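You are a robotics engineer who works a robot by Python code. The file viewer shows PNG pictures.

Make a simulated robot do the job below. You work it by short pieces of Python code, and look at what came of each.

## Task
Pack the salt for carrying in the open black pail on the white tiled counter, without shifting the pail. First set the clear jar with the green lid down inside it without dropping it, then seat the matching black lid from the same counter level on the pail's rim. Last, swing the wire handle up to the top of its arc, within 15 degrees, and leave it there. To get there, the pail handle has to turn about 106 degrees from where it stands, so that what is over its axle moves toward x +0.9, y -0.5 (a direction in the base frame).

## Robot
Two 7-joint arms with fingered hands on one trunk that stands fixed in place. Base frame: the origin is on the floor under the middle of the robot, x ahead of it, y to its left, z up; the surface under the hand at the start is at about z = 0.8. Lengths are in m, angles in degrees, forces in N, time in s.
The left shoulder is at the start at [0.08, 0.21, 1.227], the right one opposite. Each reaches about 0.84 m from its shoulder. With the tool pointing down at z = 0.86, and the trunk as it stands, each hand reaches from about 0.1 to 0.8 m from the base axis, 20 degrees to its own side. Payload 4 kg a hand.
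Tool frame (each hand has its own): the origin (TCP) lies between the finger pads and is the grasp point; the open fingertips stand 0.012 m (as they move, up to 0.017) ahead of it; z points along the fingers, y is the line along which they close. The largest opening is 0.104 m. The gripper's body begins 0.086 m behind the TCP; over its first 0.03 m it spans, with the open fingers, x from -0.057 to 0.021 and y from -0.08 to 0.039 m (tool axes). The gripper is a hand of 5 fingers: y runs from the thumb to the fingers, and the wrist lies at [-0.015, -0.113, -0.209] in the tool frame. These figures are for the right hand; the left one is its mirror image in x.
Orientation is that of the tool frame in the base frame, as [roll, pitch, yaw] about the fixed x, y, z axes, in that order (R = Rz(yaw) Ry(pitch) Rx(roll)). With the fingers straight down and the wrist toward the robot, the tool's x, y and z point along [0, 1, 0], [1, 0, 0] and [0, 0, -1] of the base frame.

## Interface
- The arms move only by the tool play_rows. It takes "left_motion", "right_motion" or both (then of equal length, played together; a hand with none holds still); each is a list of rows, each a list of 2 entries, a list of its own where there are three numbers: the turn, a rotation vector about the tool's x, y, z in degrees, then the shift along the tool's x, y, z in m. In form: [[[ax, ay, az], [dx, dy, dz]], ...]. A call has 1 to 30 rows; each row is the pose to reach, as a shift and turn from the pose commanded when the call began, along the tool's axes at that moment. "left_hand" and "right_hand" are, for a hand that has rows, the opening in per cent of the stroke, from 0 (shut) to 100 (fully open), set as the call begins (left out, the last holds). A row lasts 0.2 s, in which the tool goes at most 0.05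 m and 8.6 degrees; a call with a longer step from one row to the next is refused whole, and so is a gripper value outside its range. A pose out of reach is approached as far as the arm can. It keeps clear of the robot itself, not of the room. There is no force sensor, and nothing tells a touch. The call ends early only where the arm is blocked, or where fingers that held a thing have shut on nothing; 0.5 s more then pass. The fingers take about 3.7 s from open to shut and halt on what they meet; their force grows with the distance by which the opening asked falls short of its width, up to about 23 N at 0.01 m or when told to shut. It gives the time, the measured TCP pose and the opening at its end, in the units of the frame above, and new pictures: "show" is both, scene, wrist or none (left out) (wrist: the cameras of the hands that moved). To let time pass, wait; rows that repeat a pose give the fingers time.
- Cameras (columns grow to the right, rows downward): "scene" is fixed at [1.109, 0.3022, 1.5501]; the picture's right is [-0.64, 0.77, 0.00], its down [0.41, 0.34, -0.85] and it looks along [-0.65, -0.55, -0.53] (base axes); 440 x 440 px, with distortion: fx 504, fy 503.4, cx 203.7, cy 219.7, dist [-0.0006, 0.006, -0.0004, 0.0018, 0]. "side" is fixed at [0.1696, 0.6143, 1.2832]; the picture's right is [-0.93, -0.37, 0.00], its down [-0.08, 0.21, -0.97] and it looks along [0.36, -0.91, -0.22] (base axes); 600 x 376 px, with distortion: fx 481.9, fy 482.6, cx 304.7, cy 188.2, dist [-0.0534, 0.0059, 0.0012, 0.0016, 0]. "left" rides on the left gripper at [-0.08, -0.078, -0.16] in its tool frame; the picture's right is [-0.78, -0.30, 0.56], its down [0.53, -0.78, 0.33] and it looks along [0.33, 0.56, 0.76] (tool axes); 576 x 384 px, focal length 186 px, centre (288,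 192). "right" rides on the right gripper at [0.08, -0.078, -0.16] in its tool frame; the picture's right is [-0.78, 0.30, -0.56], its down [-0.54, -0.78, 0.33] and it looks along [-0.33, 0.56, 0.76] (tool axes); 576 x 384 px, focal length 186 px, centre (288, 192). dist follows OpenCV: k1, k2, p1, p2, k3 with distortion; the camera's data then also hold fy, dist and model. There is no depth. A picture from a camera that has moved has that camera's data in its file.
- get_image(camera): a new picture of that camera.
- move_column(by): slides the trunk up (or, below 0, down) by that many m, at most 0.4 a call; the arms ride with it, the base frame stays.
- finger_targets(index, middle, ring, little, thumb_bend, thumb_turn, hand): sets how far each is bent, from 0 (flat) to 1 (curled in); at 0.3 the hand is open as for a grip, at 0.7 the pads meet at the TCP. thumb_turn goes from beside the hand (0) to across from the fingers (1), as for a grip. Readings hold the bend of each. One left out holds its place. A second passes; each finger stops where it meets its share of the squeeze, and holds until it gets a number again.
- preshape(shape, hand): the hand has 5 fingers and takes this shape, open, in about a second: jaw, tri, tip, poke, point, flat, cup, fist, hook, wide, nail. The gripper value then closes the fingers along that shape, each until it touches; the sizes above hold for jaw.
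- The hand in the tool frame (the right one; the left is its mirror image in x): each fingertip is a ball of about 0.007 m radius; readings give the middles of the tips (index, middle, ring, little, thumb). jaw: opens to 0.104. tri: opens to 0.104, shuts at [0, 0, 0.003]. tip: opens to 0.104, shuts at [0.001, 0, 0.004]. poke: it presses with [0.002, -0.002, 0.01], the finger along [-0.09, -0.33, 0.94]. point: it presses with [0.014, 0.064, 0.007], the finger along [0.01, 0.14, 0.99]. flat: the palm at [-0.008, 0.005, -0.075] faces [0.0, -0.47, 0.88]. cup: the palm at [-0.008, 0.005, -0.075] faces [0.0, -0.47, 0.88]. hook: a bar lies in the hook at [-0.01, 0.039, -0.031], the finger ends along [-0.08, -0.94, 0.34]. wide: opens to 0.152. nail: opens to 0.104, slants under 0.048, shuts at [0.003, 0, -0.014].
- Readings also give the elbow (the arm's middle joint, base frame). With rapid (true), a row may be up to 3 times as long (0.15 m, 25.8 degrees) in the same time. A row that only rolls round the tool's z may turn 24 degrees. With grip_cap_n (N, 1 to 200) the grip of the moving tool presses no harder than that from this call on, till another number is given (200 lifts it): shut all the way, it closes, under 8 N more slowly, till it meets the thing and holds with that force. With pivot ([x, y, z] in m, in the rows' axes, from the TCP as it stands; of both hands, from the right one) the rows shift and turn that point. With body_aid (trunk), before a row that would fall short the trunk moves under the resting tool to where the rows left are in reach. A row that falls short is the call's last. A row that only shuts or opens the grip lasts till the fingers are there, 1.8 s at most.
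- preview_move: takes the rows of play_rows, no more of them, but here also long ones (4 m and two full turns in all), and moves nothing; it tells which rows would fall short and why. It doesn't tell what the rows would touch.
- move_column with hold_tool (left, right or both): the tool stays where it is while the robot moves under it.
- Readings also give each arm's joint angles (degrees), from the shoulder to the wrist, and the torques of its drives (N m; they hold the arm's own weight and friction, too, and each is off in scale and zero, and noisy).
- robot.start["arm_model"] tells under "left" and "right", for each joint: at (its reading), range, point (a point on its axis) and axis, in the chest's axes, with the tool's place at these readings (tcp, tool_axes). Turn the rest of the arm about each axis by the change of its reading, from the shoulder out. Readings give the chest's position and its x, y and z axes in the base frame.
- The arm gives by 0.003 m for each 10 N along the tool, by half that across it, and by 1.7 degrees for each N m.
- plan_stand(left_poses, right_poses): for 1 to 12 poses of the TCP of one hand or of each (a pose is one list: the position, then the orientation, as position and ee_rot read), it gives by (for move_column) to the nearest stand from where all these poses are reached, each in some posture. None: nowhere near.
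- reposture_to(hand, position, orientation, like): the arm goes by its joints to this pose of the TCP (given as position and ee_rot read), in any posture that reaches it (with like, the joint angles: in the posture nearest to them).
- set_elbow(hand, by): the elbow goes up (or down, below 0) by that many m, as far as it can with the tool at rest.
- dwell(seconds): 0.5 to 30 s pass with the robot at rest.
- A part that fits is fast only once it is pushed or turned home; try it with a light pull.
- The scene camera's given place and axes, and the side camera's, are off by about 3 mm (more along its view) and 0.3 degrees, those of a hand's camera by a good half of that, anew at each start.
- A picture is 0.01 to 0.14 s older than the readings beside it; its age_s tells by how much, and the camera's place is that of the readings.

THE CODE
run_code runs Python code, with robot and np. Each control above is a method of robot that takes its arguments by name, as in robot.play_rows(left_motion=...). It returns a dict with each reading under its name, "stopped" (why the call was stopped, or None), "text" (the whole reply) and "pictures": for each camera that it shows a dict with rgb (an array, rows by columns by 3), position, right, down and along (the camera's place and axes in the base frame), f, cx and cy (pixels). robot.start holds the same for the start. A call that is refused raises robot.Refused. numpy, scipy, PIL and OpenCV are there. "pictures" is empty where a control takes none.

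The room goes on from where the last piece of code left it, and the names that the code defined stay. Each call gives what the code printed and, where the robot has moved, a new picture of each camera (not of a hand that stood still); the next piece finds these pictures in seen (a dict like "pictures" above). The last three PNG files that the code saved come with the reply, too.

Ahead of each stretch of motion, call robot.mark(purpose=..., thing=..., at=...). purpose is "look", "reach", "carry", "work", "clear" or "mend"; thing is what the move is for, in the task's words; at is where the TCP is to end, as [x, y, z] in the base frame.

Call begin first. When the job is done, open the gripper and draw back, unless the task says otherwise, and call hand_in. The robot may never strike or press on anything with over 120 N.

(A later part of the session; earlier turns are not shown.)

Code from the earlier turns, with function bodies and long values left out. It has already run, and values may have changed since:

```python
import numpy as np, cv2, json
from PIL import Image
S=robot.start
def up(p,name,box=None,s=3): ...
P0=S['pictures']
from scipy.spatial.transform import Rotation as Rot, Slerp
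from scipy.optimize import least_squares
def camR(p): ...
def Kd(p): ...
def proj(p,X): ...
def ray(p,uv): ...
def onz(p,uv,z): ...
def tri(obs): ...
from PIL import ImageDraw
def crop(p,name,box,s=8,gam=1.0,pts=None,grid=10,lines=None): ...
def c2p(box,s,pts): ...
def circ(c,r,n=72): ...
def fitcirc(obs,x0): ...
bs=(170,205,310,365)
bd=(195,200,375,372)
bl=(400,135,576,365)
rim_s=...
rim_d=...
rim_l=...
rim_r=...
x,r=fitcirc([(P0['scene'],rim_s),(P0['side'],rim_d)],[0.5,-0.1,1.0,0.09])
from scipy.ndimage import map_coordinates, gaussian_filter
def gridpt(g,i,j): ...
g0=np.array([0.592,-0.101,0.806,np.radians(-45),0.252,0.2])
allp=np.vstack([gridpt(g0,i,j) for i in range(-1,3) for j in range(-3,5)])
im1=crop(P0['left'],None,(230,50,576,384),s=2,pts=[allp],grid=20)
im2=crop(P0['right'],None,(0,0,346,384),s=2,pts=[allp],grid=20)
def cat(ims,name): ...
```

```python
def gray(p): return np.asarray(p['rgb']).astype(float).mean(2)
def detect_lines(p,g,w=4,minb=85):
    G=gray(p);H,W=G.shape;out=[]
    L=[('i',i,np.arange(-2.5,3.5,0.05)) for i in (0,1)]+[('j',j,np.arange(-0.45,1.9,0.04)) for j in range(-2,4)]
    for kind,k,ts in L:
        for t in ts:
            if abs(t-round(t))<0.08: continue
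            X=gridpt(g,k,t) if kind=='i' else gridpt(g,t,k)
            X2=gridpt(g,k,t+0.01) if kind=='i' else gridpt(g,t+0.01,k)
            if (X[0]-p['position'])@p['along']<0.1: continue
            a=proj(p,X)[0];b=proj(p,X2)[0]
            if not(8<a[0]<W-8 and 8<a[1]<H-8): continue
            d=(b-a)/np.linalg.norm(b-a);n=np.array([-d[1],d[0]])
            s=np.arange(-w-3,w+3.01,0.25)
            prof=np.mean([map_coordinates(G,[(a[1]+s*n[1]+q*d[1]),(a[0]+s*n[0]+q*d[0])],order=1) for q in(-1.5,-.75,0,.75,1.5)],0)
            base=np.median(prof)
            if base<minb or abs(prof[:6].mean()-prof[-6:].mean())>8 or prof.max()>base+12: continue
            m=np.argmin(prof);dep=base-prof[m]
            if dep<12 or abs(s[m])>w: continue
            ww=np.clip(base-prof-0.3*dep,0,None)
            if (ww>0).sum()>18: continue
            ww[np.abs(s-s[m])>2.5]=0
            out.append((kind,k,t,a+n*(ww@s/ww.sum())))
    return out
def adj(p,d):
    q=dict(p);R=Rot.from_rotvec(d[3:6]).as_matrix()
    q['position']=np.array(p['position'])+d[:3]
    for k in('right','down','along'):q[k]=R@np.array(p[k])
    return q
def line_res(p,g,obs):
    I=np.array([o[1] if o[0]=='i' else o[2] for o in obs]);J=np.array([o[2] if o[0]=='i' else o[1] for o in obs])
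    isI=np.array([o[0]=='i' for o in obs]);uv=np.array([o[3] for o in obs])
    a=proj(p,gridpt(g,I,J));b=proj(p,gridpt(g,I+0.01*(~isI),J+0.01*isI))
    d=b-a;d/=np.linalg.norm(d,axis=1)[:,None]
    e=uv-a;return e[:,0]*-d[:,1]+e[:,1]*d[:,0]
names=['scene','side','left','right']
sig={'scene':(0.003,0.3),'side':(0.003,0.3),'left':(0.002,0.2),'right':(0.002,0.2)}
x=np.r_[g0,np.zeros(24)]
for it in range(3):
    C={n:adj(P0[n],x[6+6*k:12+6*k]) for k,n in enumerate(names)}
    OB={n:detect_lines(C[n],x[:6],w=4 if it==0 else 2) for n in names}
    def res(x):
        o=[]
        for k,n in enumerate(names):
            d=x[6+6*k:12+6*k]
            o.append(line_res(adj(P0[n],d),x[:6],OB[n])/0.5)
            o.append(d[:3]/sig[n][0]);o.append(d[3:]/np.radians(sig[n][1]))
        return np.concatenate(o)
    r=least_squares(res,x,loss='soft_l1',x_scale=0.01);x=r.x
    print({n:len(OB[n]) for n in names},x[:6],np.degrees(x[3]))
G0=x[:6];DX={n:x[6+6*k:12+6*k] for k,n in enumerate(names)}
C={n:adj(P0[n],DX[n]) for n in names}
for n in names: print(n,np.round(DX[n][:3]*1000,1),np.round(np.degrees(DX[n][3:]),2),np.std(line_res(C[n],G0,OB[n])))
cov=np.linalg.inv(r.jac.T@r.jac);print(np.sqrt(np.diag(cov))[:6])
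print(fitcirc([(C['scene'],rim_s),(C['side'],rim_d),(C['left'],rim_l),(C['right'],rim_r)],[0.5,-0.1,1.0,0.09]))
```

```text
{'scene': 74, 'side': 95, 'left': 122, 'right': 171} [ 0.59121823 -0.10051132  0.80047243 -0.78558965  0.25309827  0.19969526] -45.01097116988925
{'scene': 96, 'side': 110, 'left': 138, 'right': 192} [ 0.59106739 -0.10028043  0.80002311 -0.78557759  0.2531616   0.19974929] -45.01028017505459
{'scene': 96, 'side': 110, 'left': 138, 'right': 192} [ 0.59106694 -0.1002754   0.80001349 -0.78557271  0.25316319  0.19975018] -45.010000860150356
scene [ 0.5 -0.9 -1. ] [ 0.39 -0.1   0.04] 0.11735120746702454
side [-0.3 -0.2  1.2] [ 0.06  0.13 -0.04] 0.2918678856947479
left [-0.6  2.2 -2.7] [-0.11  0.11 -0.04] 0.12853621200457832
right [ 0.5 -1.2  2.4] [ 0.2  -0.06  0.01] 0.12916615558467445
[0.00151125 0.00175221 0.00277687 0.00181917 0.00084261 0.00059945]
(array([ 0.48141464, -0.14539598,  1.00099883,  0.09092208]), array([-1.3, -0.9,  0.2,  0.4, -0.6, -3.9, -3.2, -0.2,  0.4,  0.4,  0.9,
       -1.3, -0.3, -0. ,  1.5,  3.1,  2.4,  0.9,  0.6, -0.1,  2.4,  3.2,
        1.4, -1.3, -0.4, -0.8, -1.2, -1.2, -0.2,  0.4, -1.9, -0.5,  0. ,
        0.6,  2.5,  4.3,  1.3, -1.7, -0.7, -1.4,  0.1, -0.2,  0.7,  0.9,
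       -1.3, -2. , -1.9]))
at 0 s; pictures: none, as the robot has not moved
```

```python
b1=(55,300,170,390);b2=(0,175,90,285);b3=(165,120,345,260)
lid_s=c2p(b1,9,[(93,465),(140,320),(310,170),(570,104),(790,155),(900,245),(937,365),(870,545),(735,662),(460,731),(240,685),(130,585)])
lid_l=c2p(bl,5,[(125,228),(178,125),(360,71),(520,112),(596,232),(520,345),(360,387),(200,345)])
lid_r=c2p(b3,6,[(69,200),(110,120),(210,86),(310,112),(385,180),(415,262),(385,340),(275,377),(160,345),(95,280)])
lid_d=c2p(bd,6,[(68,565),(90,607),(145,638),(220,655),(300,659)])
print('lid',fitcirc([(C['scene'],lid_s),(C['left'],lid_l),(C['right'],lid_r),(C['side'],lid_d)],[0.7,-0.3,0.81,0.09]))
print('knob',tri([(C['scene'],c2p(b1,9,[(505,277)])[0]),(C['left'],c2p(bl,5,[(347,197)])[0]),(C['side'],c2p(bd,6,[(310,456)])[0])]))
jar_s=c2p(b2,10,[(260,595),(300,525),(400,475),(490,462),(590,485),(636,545),(590,605),(500,645),(400,660),(300,645)])
jar_d=c2p(bd,6,[(710,130),(740,110),(800,101),(860,108),(893,128)])
jar_r=c2p(b3,6,[(735,536),(780,558),(805,620),(785,668),(740,686),(695,660),(673,605),(690,555)])
print('jar top',fitcirc([(C['scene'],jar_s),(C['right'],jar_r),(C['side'],jar_d)],[0.6,-0.6,0.88,0.04]))
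for q in c2p(b2,10,[(310,890),(360,945),(450,967),(560,950),(650,895),(688,830)]): print(onz(C['scene'],q,0.8))
bot_s=c2p(bs,7,[(165,925),(230,1005),(330,1048),(460,1062),(590,1040),(680,985),(730,905)])
bot_d=c2p(bd,6,[(365,890),(420,940),(520,977),(640,990),(770,973),(860,930),(905,875)])
print('bottom',fitcirc([(C['scene'],bot_s),(C['side'],bot_d)],[0.5,-0.1,0.8,0.09]))
inb=c2p(bl,5,[(112,630),(160,550),(290,516),(440,555),(560,660),(603,770),(560,870),(430,910),(280,870),(160,760)])
for z in(0.802,0.805,0.81,0.82):
    Q=np.array([onz(C['left'],q,z) for q in inb]);r=least_squares(lambda c:np.linalg.norm(Q[:,:2]-c[:2],axis=1)-c[2],[0.48,-0.14,0.08]);print(z,r.x)
print('pivotA',tri([(C['scene'],c2p(bs,7,[(632,582)])[0]),(C['side'],c2p(bd,6,[(370,392)])[0]),(C['left'],c2p(bl,5,[(72,668)])[0])]))
crop(P0['right'],'c.png',(0,70,170,220),s=6,gam=0.7)
crop(P0['side'],'b.png',(200,260,270,320),s=14,gam=0.5)
crop(P0['side'],'a.png',(280,150,420,250),s=8,gam=0.8)
```

```text
lid (array([ 0.67732237, -0.29691254,  0.80155537,  0.09235646]), array([-0.5, -0.4,  1.1,  2.3,  1.2,  1.6,  0.4, -0.5,  0.5, -0.5, -0.3,
       -1. , -0. ,  2.6,  1.5,  1.8,  0.5, -0.6, -0.8, -0.4, -1.1, -1.2,
       -0. , -0.8, -3.2, -1.4,  0.1, -2.2, -1.6, -2.6,  0.6,  0.7,  1.2,
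        1.3,  1.6]))
knob (array([ 0.67690484, -0.29669016,  0.83870137]), [array([-0.1, -0.2]), array([-0. ,  0.1]), array([-0.1,  0.1])])
jar top (array([ 0.58966569, -0.62342054,  0.88829703,  0.04293691]), array([ 1.2,  0.1,  0.2, -0.2, -2.3, -0.7, -1.2, -1.7, -0.8,  1.6, -1.2,
       -0.6, -0.1, -1.7,  0.7,  2.4,  2.9,  0.4,  1.2, -1.8,  1.7,  0.8,
       -0.7]))
[ 0.62965958 -0.64997438  0.8       ]
[ 0.63443066 -0.62205495  0.8       ]
[ 0.62546842 -0.59839127  0.8       ]
[ 0.60447226 -0.58385628  0.8       ]
[ 0.57715639 -0.58520469  0.8       ]
[ 0.55477546 -0.5997619   0.8       ]
bottom (array([ 0.48131196, -0.14674685,  0.80394944,  0.08838387]), array([-1.1,  1.7,  0.2, -1.3, -0.2,  0. ,  0.2,  0.5,  0.2, -0.6, -0.3,
        0.7,  0.3, -0.5]))
0.802 [ 0.4811427  -0.14724355  0.08536699]
0.805 [ 0.48129288 -0.1468847   0.08497202]
0.81 [ 0.48154317 -0.14628661  0.08431372]
0.82 [ 0.48204377 -0.14509044  0.08299714]
pivotA (array([ 0.52526087, -0.0593822 ,  0.97781755]), [array([-0.2,  0.3]), array([-0.3, -0.3]), array([0.3, 0.5])])
at 0 s; pictures: c.png, b.png, a.png
```

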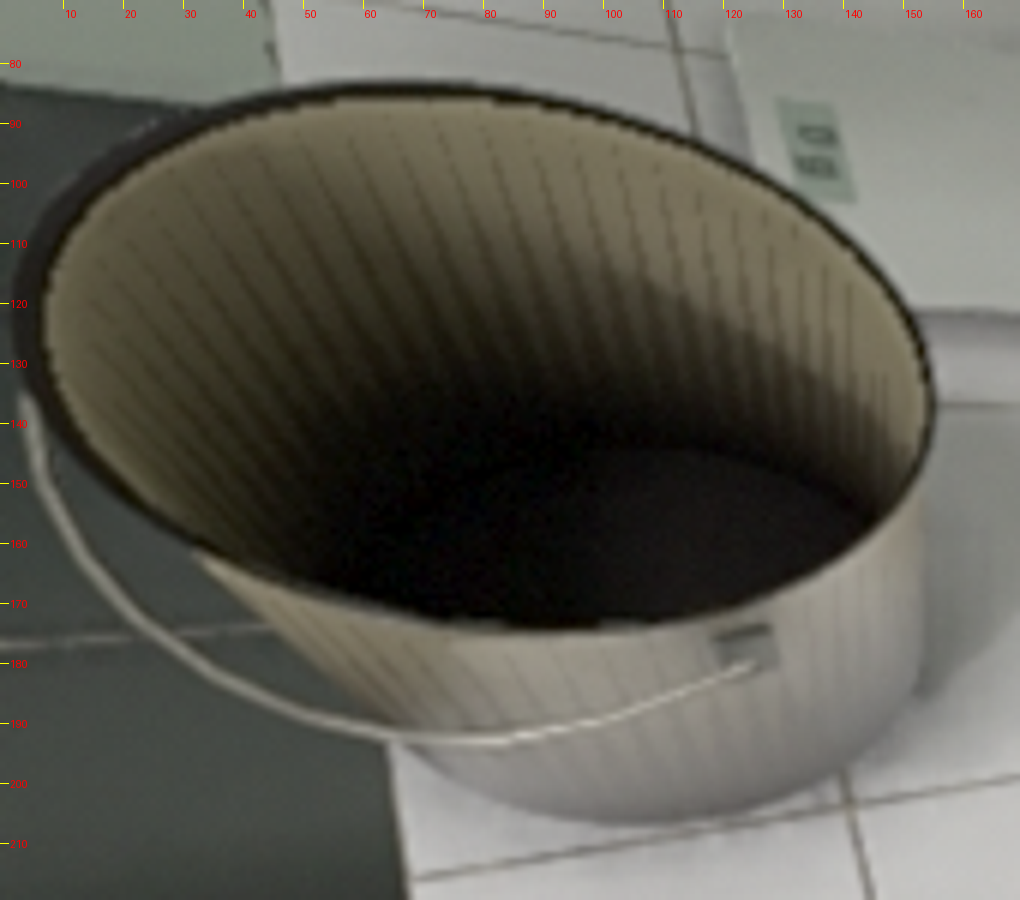

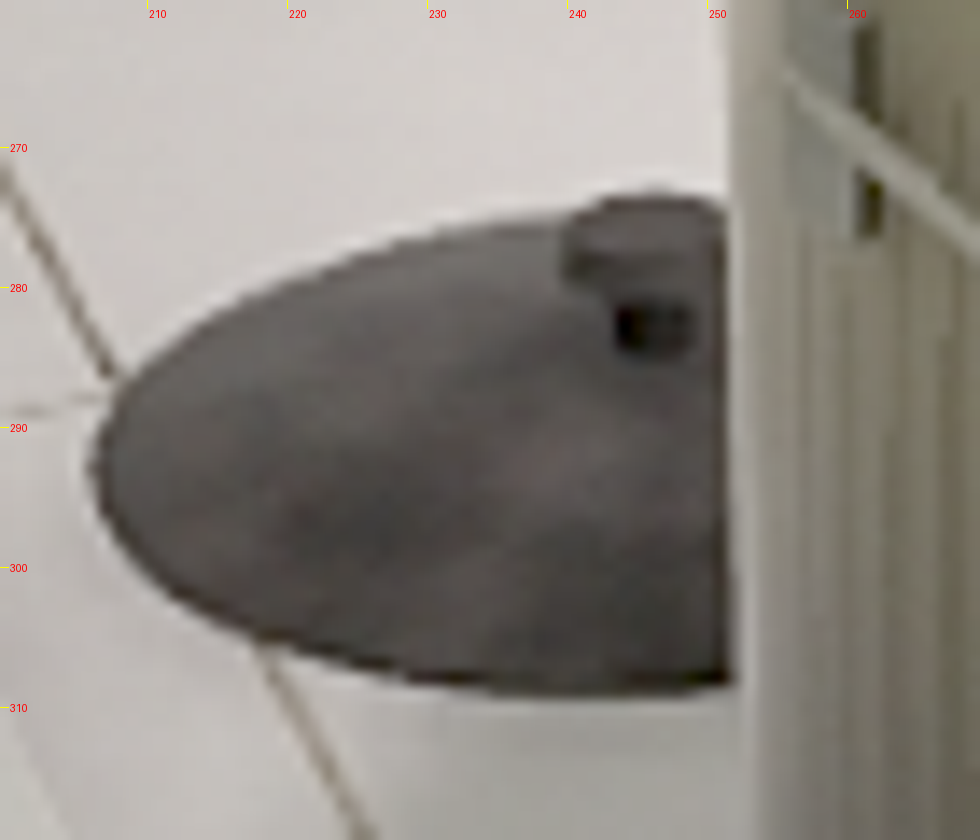

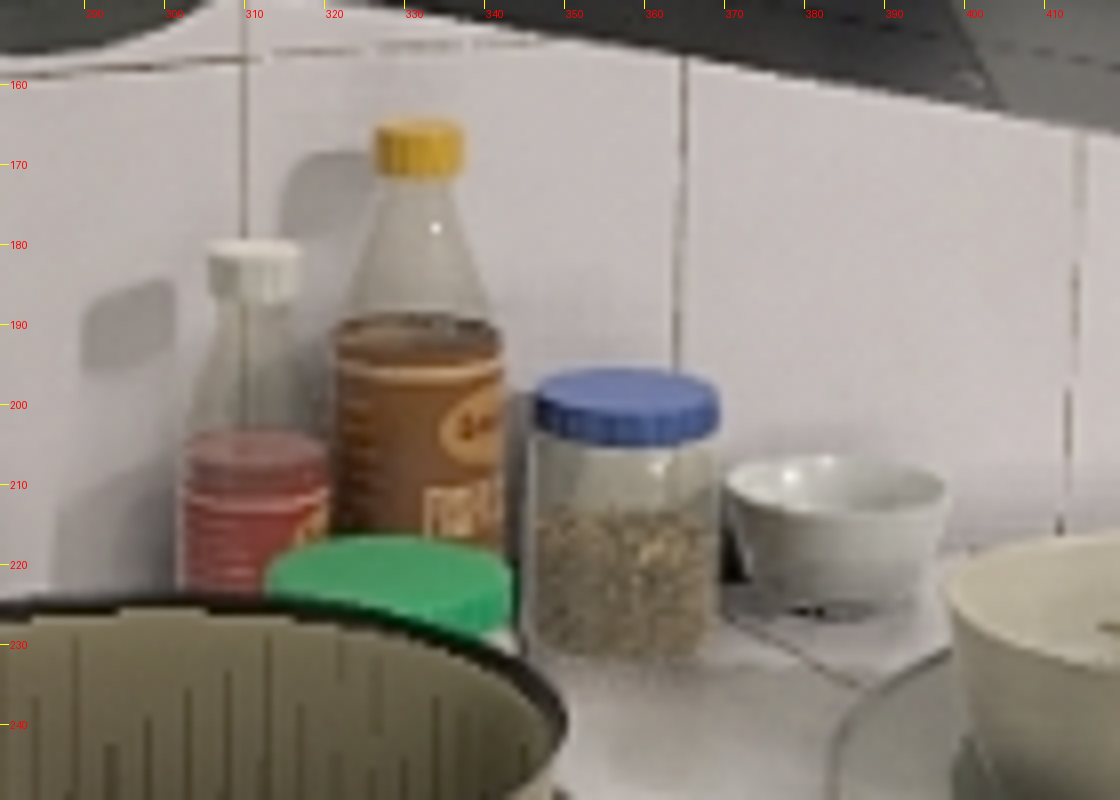

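```python
b4=(280,150,420,250);b5=(0,70,170,220)
print('red cap',tri([(C['side'],c2p(b4,8,[(255,270)])[0]),(C['right'],c2p(b3,6,[(1005,530)])[0])]))
print('red liquid top',tri([(C['side'],c2p(b4,8,[(255,448)])[0]),(C['right'],c2p(b3,6,[(920,550)])[0])]))
print('red base edge',onz(C['scene'],c2p(b2,10,[(55,850)])[0],0.8),onz(C['scene'],c2p(b2,10,[(0,897)])[0],0.8))
print('brown base edge',onz(C['scene'],c2p(b2,10,[(105,670)])[0],0.8),onz(C['scene'],c2p(b2,10,[(40,722)])[0],0.8))
# handle
h_s=c2p(bs,7,[(632,582),(700,581),(770,572),(820,552),(853,505),(840,450),(800,385)])
h_d=c2p(bd,6,[(370,392),(450,458),(550,510),(650,537),(740,543),(850,527),(930,487),(975,440),(986,395),(965,335),(930,293)])
h_r=c2p(b5,6,[(27,400),(45,500),(110,600),(210,675),(340,727),(470,741),(600,722),(690,690),(755,663)])
h_l=c2p(bl,5,[(72,668),(90,770),(150,872),(230,945),(300,988),(440,1040),(650,1068),(760,1052),(830,1022)])
def hpts(h,phi=None,t=None):
    cx,cy,cz,yaw,a,b,ph=h[:7]
    if phi is not None: ph=phi
    if t is None:t=np.linspace(0,np.pi,721)
    f=np.array([np.cos(yaw),np.sin(yaw),0]);ax=np.array([-np.sin(yaw),np.cos(yaw),0])
    rad=-np.sin(ph)*f+np.cos(ph)*np.array([0,0,1])
    return np.array([cx,cy,cz])+np.outer(a*np.cos(t),ax)+np.outer(b*np.sin(t),rad)
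def sdist(uv,q):
    i=np.argmin(np.linalg.norm(uv-q,axis=1));i=min(max(i,1),len(uv)-2)
    d=uv[i+1]-uv[i-1];d/=np.linalg.norm(d);e=q-uv[i];return -e[0]*d[1]+e[1]*d[0]
def hres(h):
    o=[]
    for n,pts in(('scene',h_s),('side',h_d),('right',h_r),('left',h_l)):
        uv=proj(C[n],hpts(h));o+=[sdist(uv,np.array(q)) for q in pts]
        o+=list(uv[-1]-pts[-1]) if n=='right' else list(uv[0]-pts[0])
    return np.array(o)
r=least_squares(hres,[0.481,-0.146,0.978,np.radians(-27),0.098,0.105,np.radians(106)],x_scale=0.01);H0=r.x
print(H0,np.degrees(H0[[3,6]]),np.round(r.fun,1))
def Rtool(yaw,tilt=0):
    # tool y heads toward yaw; tilt>0 brings the wrist over the TCP
    y=np.array([np.cos(np.radians(yaw)),np.sin(np.radians(yaw)),0]);z=np.array([0,0,-1.]);x=np.cross(y,z)
    return np.c_[x,y,z]@Rot.from_rotvec([np.radians(tilt),0,0]).as_matrix()
print(Rtool(0,7)@np.array([-0.015,-0.113,-0.209]))
CMD={h:(np.array(S[h+'_position']),Rot.from_euler('xyz',S[h+'_ee_rot'],degrees=True).as_matrix()) for h in('left','right')}
def torows(h,poses):
    p0,R0=CMD[h]
    return [[np.degrees(Rot.from_matrix(R0.T@R).as_rotvec()).tolist(),(R0.T@(np.array(p)-p0)).tolist()] for p,R in poses]
for yaw in(-39,-25):
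    Rg=Rtool(yaw,7);Rp=Rtool(0,7)
    print(robot.preview_move(right_motion=torows('right',[([0.59,-0.62,0.96],Rg),([0.59,-0.62,0.875],Rg),([0.58,-0.58,1.0],Rg),([0.48,-0.14,1.105],Rp),([0.48,-0.14,0.88],Rp)]))['text'])
```

```text
red cap (array([ 0.68126769, -0.7278081 ,  0.96764352]), [array([0.1, 0. ]), array([ 0. , -0.1])])
red liquid top (array([ 0.6805875 , -0.7207038 ,  0.90071981]), [array([-0.7, -0.4]), array([-0.2,  0.6])])
red base edge [ 0.6610222  -0.71183528  0.8       ] [ 0.68015206 -0.70496822  0.8       ]
brown base edge [ 0.60988961 -0.7716091   0.8       ] [ 0.63358053 -0.76353388  0.8       ]
[ 0.47813033 -0.14501323  0.97966449 -0.48856085  0.10063768  0.10987988
  1.88245056] [-27.99247478 107.85647234] [-0.3 -0.   0.9  1.9  1.7 -0.3 -0.7  1.3  0.3 -0.4  0.2  0.8  0.5 -0.2
 -1.2 -1.6 -0.1  0.7  0.1 -0.9 -1.2 -0.6  0.1 -1.2 -1.  -0.1  1.3  1.4
  0.2 -1.3 -1.4 -1.1  2.1 -1.6  0.7  1.8  1.4  0.7 -1.1 -0.5  0.9  1.7
 -1.4  1.1]
[-0.08668702 -0.015       0.22121338]
every row is in reach
right fingertips at the last pose, as now bent (base frame): [[0.536, -0.133, 0.872], [0.537, -0.15, 0.871], [0.537, -0.167, 0.875], [0.538, -0.182, 0.894], [0.42, -0.139, 0.887]]
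every row is in reach
right fingertips at the last pose, as now bent (base frame): [[0.536, -0.133, 0.872], [0.537, -0.15, 0.871], [0.537, -0.167, 0.875], [0.538, -0.182, 0.894], [0.42, -0.139, 0.887]]
at 0 s; pictures: scene, side
```

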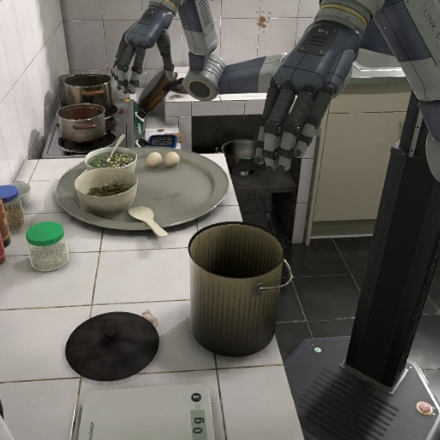

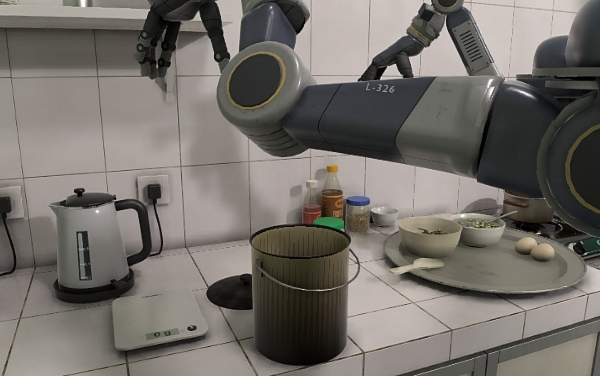

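```python
W=np.array([-0.015,-0.113,-0.209]);A7=np.array([0,0.602,0.7986])
def ring(s,r,hand='right',n=36):
    t=np.linspace(0,2*np.pi,n,endpoint=False);e1=np.array([1,0,0]);e2=np.cross(A7,e1)
    X=W+s*A7+r*(np.outer(np.cos(t),e1)+np.outer(np.sin(t),e2))
    if hand=='left':X[:,0]*=-1
    return X
def tob(pose,X): return pose[0]+np.atleast_2d(X)@pose[1].T
pts=lambda h:[tob(CMD[h],ring(s,0.032,h)) for s in(0.05,0.07,0.09)]+[tob(CMD[h],np.array(S[h+'_fingertips']))]
crop(C['scene'],'a.png',(240,0,400,180),s=6,gam=0.7,pts=pts('left'))
crop(C['scene'],'b.png',(100,0,220,110),s=8,gam=0.7,pts=pts('right'))
cat([crop(C['side'],None,(350,0,470,100),s=6,gam=0.7,pts=pts('right')),crop(C['side'],None,(120,0,250,100),s=6,gam=0.7,pts=pts('left'))],'c.png')
```

```text
at 0 s; pictures: a.png, b.png, c.png
```

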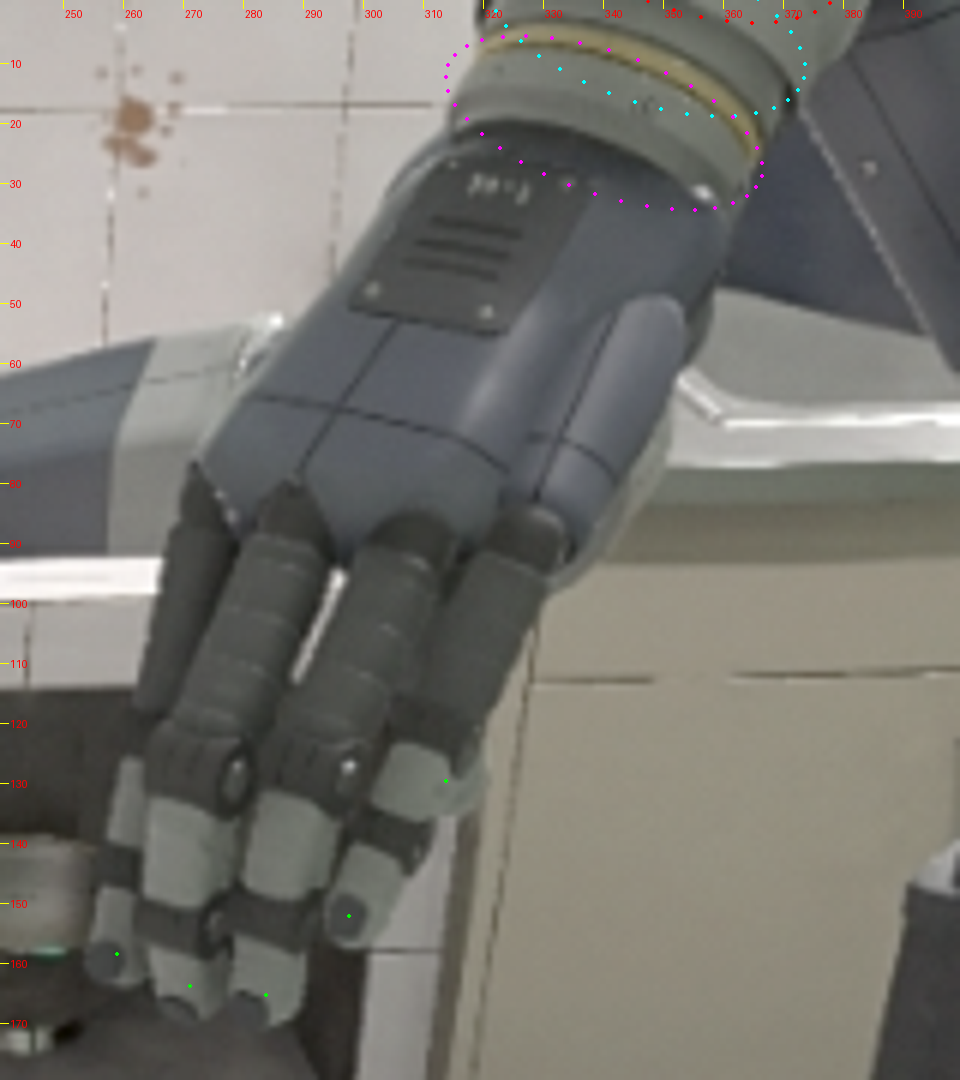

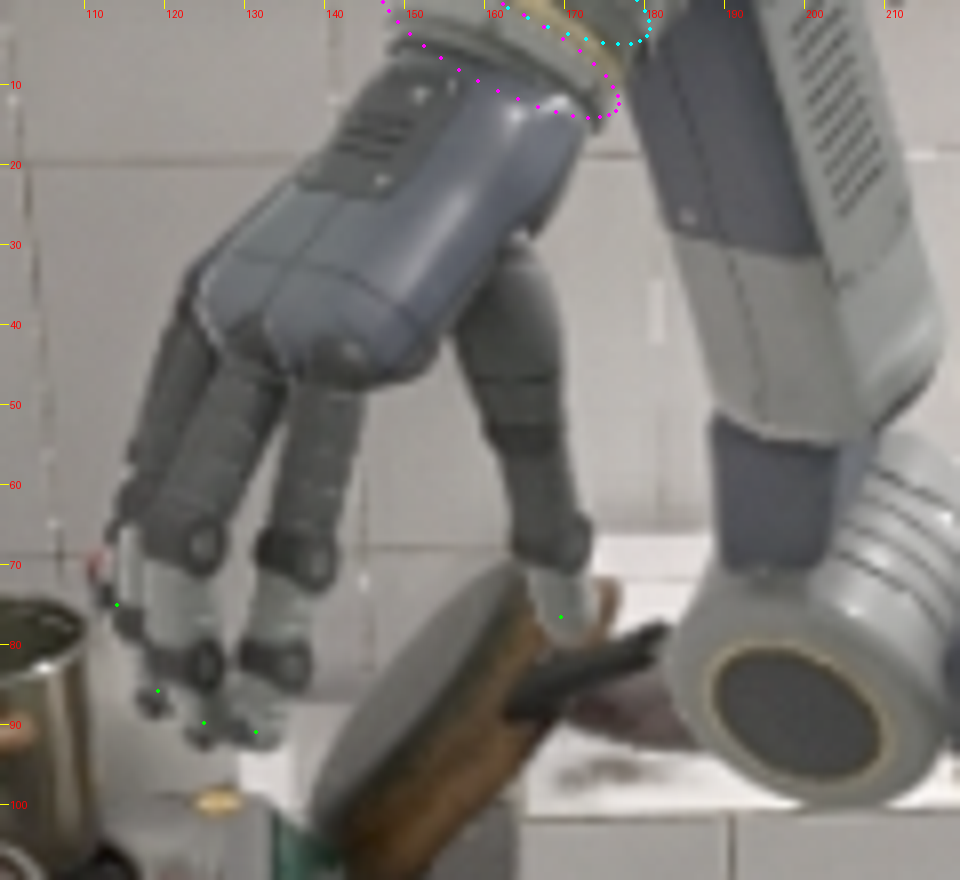

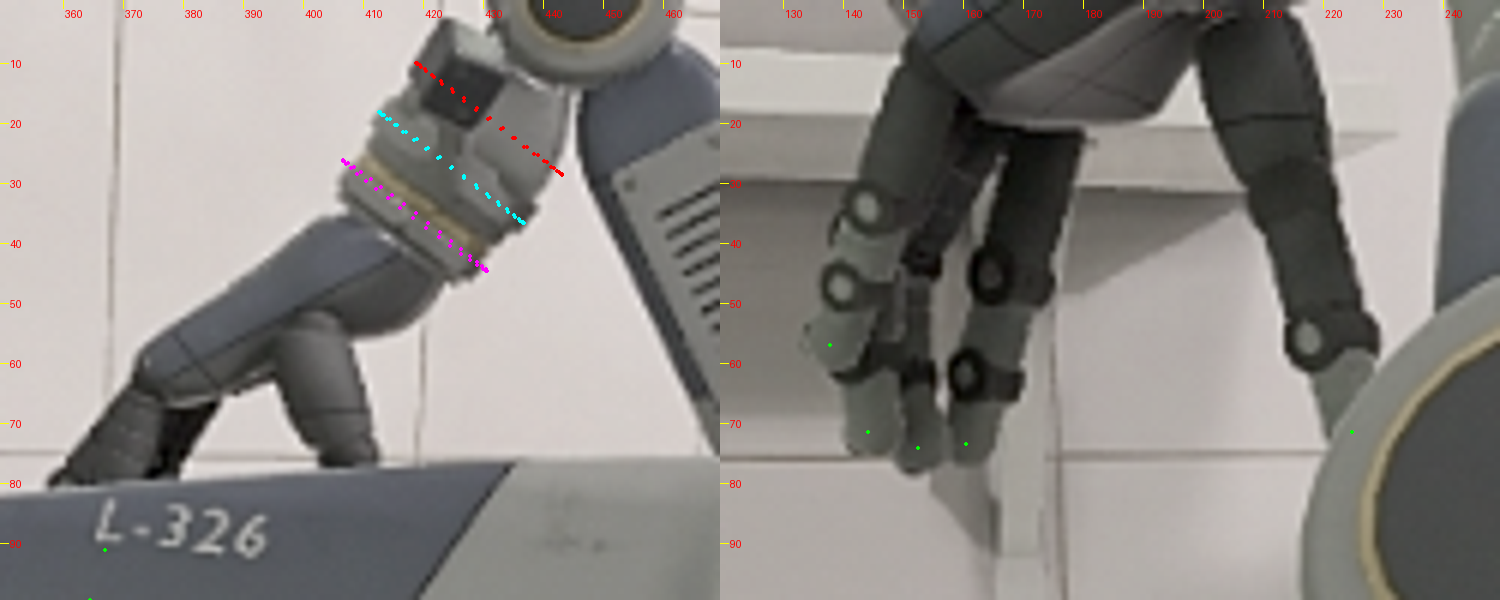

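```python
from scipy.special import comb
LAST={}
def prof(n,ramp=0.3):
    t=np.linspace(0,1,1001);v=np.minimum(1,np.minimum(t,1-t)/ramp);v=np.sin(v*np.pi/2);s=np.cumsum(v);s/=s[-1]
    return np.interp(np.arange(1,n+1)/n,t,s)
def bez(P,n=400):
    P=np.array(P,float);k=len(P)-1;t=np.linspace(0,1,n)[:,None]
    return sum(comb(k,i)*t**i*(1-t)**(k-i)*P[i] for i in range(k+1))
def timed(Pd,Rd,v=0.04,w=7.0,ramp=0.3,nmin=2):
    dp=np.linalg.norm(np.diff(Pd,axis=0),axis=1);dr=np.degrees((Rd[:-1].inv()*Rd[1:]).magnitude())
    c=np.r_[0,np.cumsum(np.maximum(dp/v,dr/w)+1e-9)]
    n=nmin
    while np.max(np.diff(np.r_[0,prof(n,ramp)]))*c[-1]>1.0:n+=1
    s=np.clip(prof(n,ramp)*c[-1],0,c[-1]);sl=Slerp(c,Rd)
    return [(np.array([np.interp(a,c,Pd[:,k]) for k in range(3)]),sl(a).as_matrix()) for a in s]
def path(h,ctrl,R1=None,v=0.04,w=7.0,rs=(0,1),start=None,dense=None,**kw):
    p0,R0=start or CMD[h];R1=R0 if R1 is None else R1
    Pd=bez([p0]+list(ctrl)) if dense is None else dense
    L=np.r_[0,np.cumsum(np.linalg.norm(np.diff(Pd,axis=0),axis=1)+1e-9)];L/=L[-1]
    u=np.clip((L-rs[0])/(rs[1]-rs[0]),0,1)
    if rs!=(0,1):u=0.5*u+0.5*u*u*(3-2*u)
    Rd=Slerp([0,1],Rot.from_matrix([R0,R1]))(np.clip(u,0,1))
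    return timed(Pd,Rd,v,w,**kw)
def meas(r,h): return np.array(r[h+'_position']),Rot.from_euler('xyz',r[h+'_ee_rot'],degrees=True).as_matrix()
def report(r,h):
    p,R=meas(r,h)
    print('t',r['clock'],'stopped',r['stopped'],'pos',p,'err mm',np.round((p-CMD[h][0])*1000,1),'rot err',np.round(np.degrees(Rot.from_matrix(CMD[h][1].T@R).as_rotvec()),2))
    for k in('opening','bend','fingertips','joint angles','joint torques','elbow'):print('  ',k,r.get(h+'_'+k))
    print('   chest',r.get('chest position'))
def play(h,poses,grip=None,show=None,**kw):
    a={h+'_motion':torows(h,poses)}
    if grip is not None:a[h+'_hand']=grip
    if show:a['show']=show
    r=robot.play_rows(**a,**kw);CMD[h]=(np.array(poses[-1][0],float),poses[-1][1]);LAST['r']=r
    report(r,h)
    if r['stopped']:print(r['text'])
    return r
JAR=np.array([0.590,-0.624,0.888]);PAIL=np.array([0.4813,-0.1462,1.001])
Rg=Rtool(-33,7)
Pg=np.array([JAR[0],JAR[1],0.879])+0.006*Rg[:,0]
pre=Pg+[0,0,0.055]
poses=path('right',[pre+[-0.02,0.02,0.14],pre],Rg,v=0.045,rs=(0,0.9))
print(len(poses),robot.preview_move(right_motion=torows('right',poses))['text'])
robot.mark(purpose='reach',thing='clear jar with the green lid',at=Pg.tolist())
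r=play('right',poses)
```

```text
12 every row is in reach
right fingertips at the last pose, as now bent (base frame): [[0.643, -0.644, 0.926], [0.635, -0.659, 0.925], [0.626, -0.674, 0.929], [0.618, -0.686, 0.948], [0.543, -0.586, 0.941]]
t 3.5 stopped None pos [ 0.593  -0.6198  0.9363] err mm [-0.3 -0.8  2.3] rot err [-0.1  -0.14 -0.29]
   opening 0.1039
   bend [0.3, 0.3, 0.3, 0.3, 0.3, 0.97]
   fingertips [[0.0067, 0.0581, 0.0031], [-0.0111, 0.0594, 0.0042], [-0.0279, 0.0588, -0.0003], [-0.0428, 0.0572, -0.0187], [0.0, -0.0585, 0.0022]]
   joint angles [52.8, 74.7, -54.6, 28.8, 50.1, -62.1, 3.5]
   joint torques [-0.27, 17.54, 1.23, 4.07, -0.22, 0.47, -0.16]
   elbow [0.239, -0.4466, 1.1365]
   chest [0.0034, -0.0023, 1.2269]
at 4 s; pictures: scene, right, side
```

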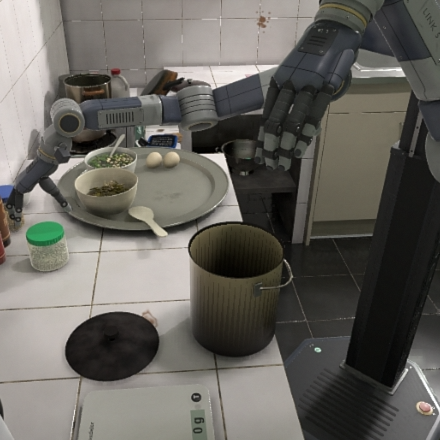

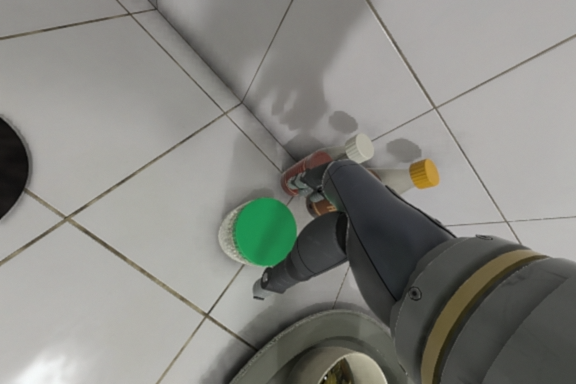

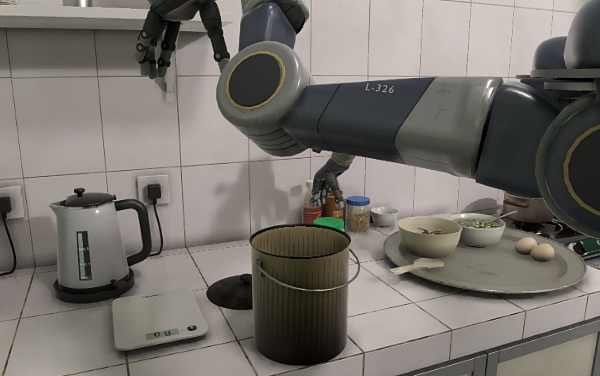

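```python
def hc(n,p):
    # apply the mount correction found at the start
    if n in('scene','side'): return adj(p,DX[n])
    T=camR(p).T@camR(P0[n]);return adj(p,np.r_[T@DX[n][:3],T@DX[n][3:]])
P1={n:hc(n,p) for n,p in seen.items()};RAW1=dict(seen)
a=np.asarray(P1['right']['rgb']).astype(int);m=((a[...,1]-a[...,0])>55).astype(np.uint8)
cs,_=cv2.findContours(cv2.resize(((a[...,1]-a[...,0])).astype(np.float32),None,fx=4,fy=4,interpolation=cv2.INTER_LINEAR).__gt__(55).astype(np.uint8),cv2.RETR_EXTERNAL,cv2.CHAIN_APPROX_NONE)
c=max(cs,key=len)[::25,0,:].astype(float);c=(c+0.5)/4-0.5
print(fitcirc([(P1['right'],[tuple(q) for q in c]),(C['scene'],jar_s),(C['side'],jar_d)],[0.6,-0.6,0.88,0.04]))
for z in(0.884,0.888):
  for pp in(P1['right'],seen['right']):
    Q=np.array([onz(pp,q,z) for q in c]);rr=least_squares(lambda c:np.linalg.norm(Q[:,:2]-c[:2],axis=1)-c[2],[0.59,-0.62,0.04]);print(z,rr.x)
tips=tob(meas(r,'right'),np.array(r['right_fingertips']))
allp=np.vstack([gridpt(G0,i,j) for i in range(0,3) for j in range(0,4)])
pp=[circ(JAR,0.042),circ([JAR[0],JAR[1],0.8],0.044),tips,allp,circ([JAR[0],JAR[1],0.872],0.042)]
crop(P1['right'],'a.png',(190,140,370,330),s=6,pts=pp)
crop(P1['scene'],'b.png',(0,150,110,285),s=8,pts=pp)
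```

```text
(array([ 0.59176743, -0.62489799,  0.88814619,  0.04227444]), array([ 0.5, -0. , -0. , -0.5,  0. , -0.2,  0.1,  0.3,  0.1,  0.1, -0.1,
       -0.2, -0.8, -1.2, -0.6, -0.6, -0.2, -1.2, -2.1, -1.1, -0.7,  0.5,
        0.6,  0.7,  0.7,  0.2,  0.3,  0.8,  0.8,  0.4, -0.7, -1.2,  0.4,
        1.3,  0.5,  2.5,  1.3, -0.5, -1. ,  0.1,  0.7, -3.3,  0.7,  1.2,
        1.4]))
0.884 [ 0.59251392 -0.62691685  0.04296202]
0.884 [ 0.59183533 -0.62500265  0.04257743]
0.888 [ 0.59242057 -0.62503645  0.04219157]
0.888 [ 0.59175313 -0.62311044  0.04180575]
at 4 s; pictures: a.png, b.png
```

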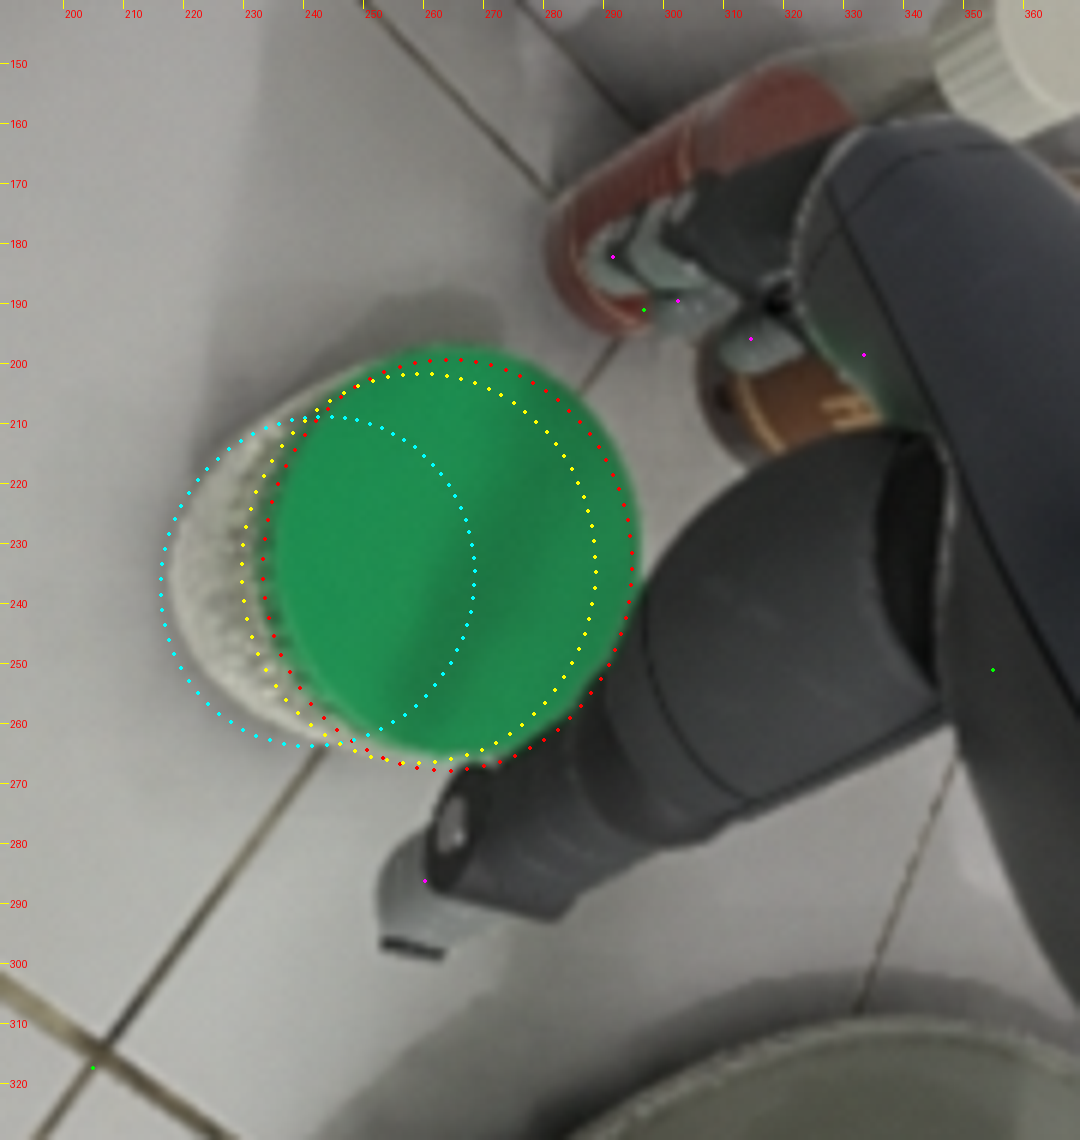

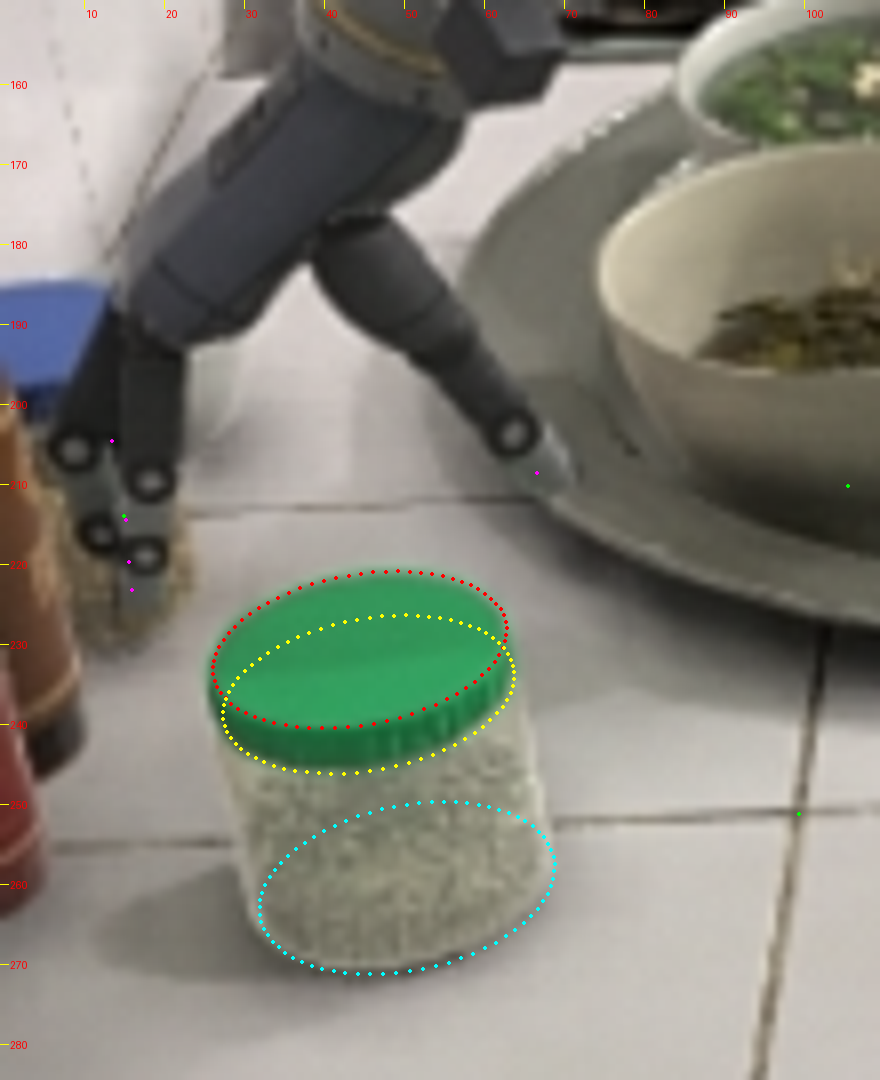

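```python
CMD['right']=meas(r,'right')
JAR=np.array([0.5912,-0.6245,0.888])
Pg=np.array([JAR[0],JAR[1],0.8775])+0.006*Rg[:,0]
robot.mark(purpose='reach',thing='clear jar with the green lid',at=Pg.tolist())
r=play('right',path('right',[Pg],Rg,v=0.02))
r=play('right',[CMD['right']],grip=0)
```

```text
t 4.7 stopped None pos [ 0.5949 -0.6171  0.8764] err mm [ 0.4  2.4 -1.1] rot err [0.2  0.02 0.2 ]
   opening 0.1039
   bend [0.3, 0.3, 0.3, 0.3, 0.3, 0.97]
   fingertips [[0.0067, 0.0581, 0.0031], [-0.0111, 0.0594, 0.0042], [-0.0279, 0.0588, -0.0003], [-0.0428, 0.0572, -0.0187], [0.0, -0.0585, 0.0022]]
   joint angles [49.9, 71.2, -55.8, 21.5, 51.3, -53.9, 1.3]
   joint torques [-0.17, 16.59, 0.96, 4.69, -0.22, 0.59, -0.08]
   elbow [0.249, -0.4364, 1.1216]
   chest [0.004, -0.0016, 1.2278]
t 6.4 stopped None pos [ 0.5934 -0.6192  0.878 ] err mm [-1.1  0.3  0.5] rot err [-0.1   0.01  0.1 ]
   opening 0.0762
   bend [0.39, 0.38, 0.41, 0.44, 0.44, 0.98]
   fingertips [[0.0065, 0.0472, 0.0043], [-0.0112, 0.0488, 0.004], [-0.0278, 0.0463, -0.0004], [-0.0419, 0.0419, -0.0111], [0.0011, -0.0426, 0.0026]]
   joint angles [50.1, 71.1, -55.9, 21.9, 51.2, -53.8, 1.4]
   joint torques [-0.13, 16.69, 0.59, 3.83, -0.21, 0.48, -0.1]
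   elbow [0.2483, -0.4358, 1.122]
   chest [0.0039, -0.0014, 1.2278]
at 6 s; pictures: scene, right, side
```

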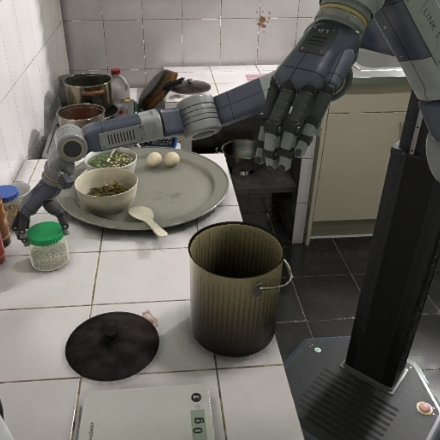

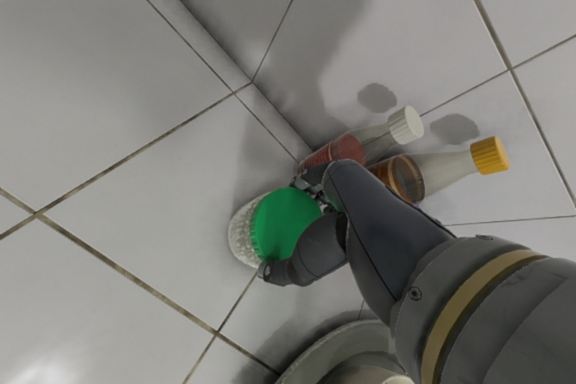

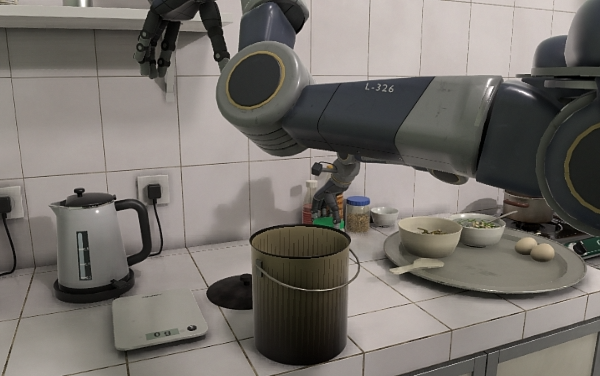

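```python
P2={n:hc(n,p) for n,p in seen.items()};R2=r
tips=tob(meas(r,'right'),np.array(r['right_fingertips']));print(tips, np.linalg.norm(tips[:,:2]-JAR[:2],axis=1))
pp=[circ(JAR,0.042),circ([JAR[0],JAR[1],0.8],0.044),tips]
crop(P2['right'],'a.png',(200,150,370,310),s=6,pts=pp)
crop(P2['scene'],'b.png',(0,150,110,285),s=8,pts=pp)
crop(P2['side'],'c.png',(290,140,400,240),s=8,pts=pp)
```

```text
[[ 0.63577085 -0.63906204  0.86806068]
 [ 0.62746568 -0.65477678  0.86816629]
 [ 0.61676408 -0.66761622  0.87283477]
 [ 0.60648164 -0.6777446   0.88398587]
 [ 0.5583107  -0.59501248  0.88053666]] [0.04688938 0.04724281 0.05012515 0.05539419 0.04417262]
at 6 s; pictures: a.png, b.png, c.png
```

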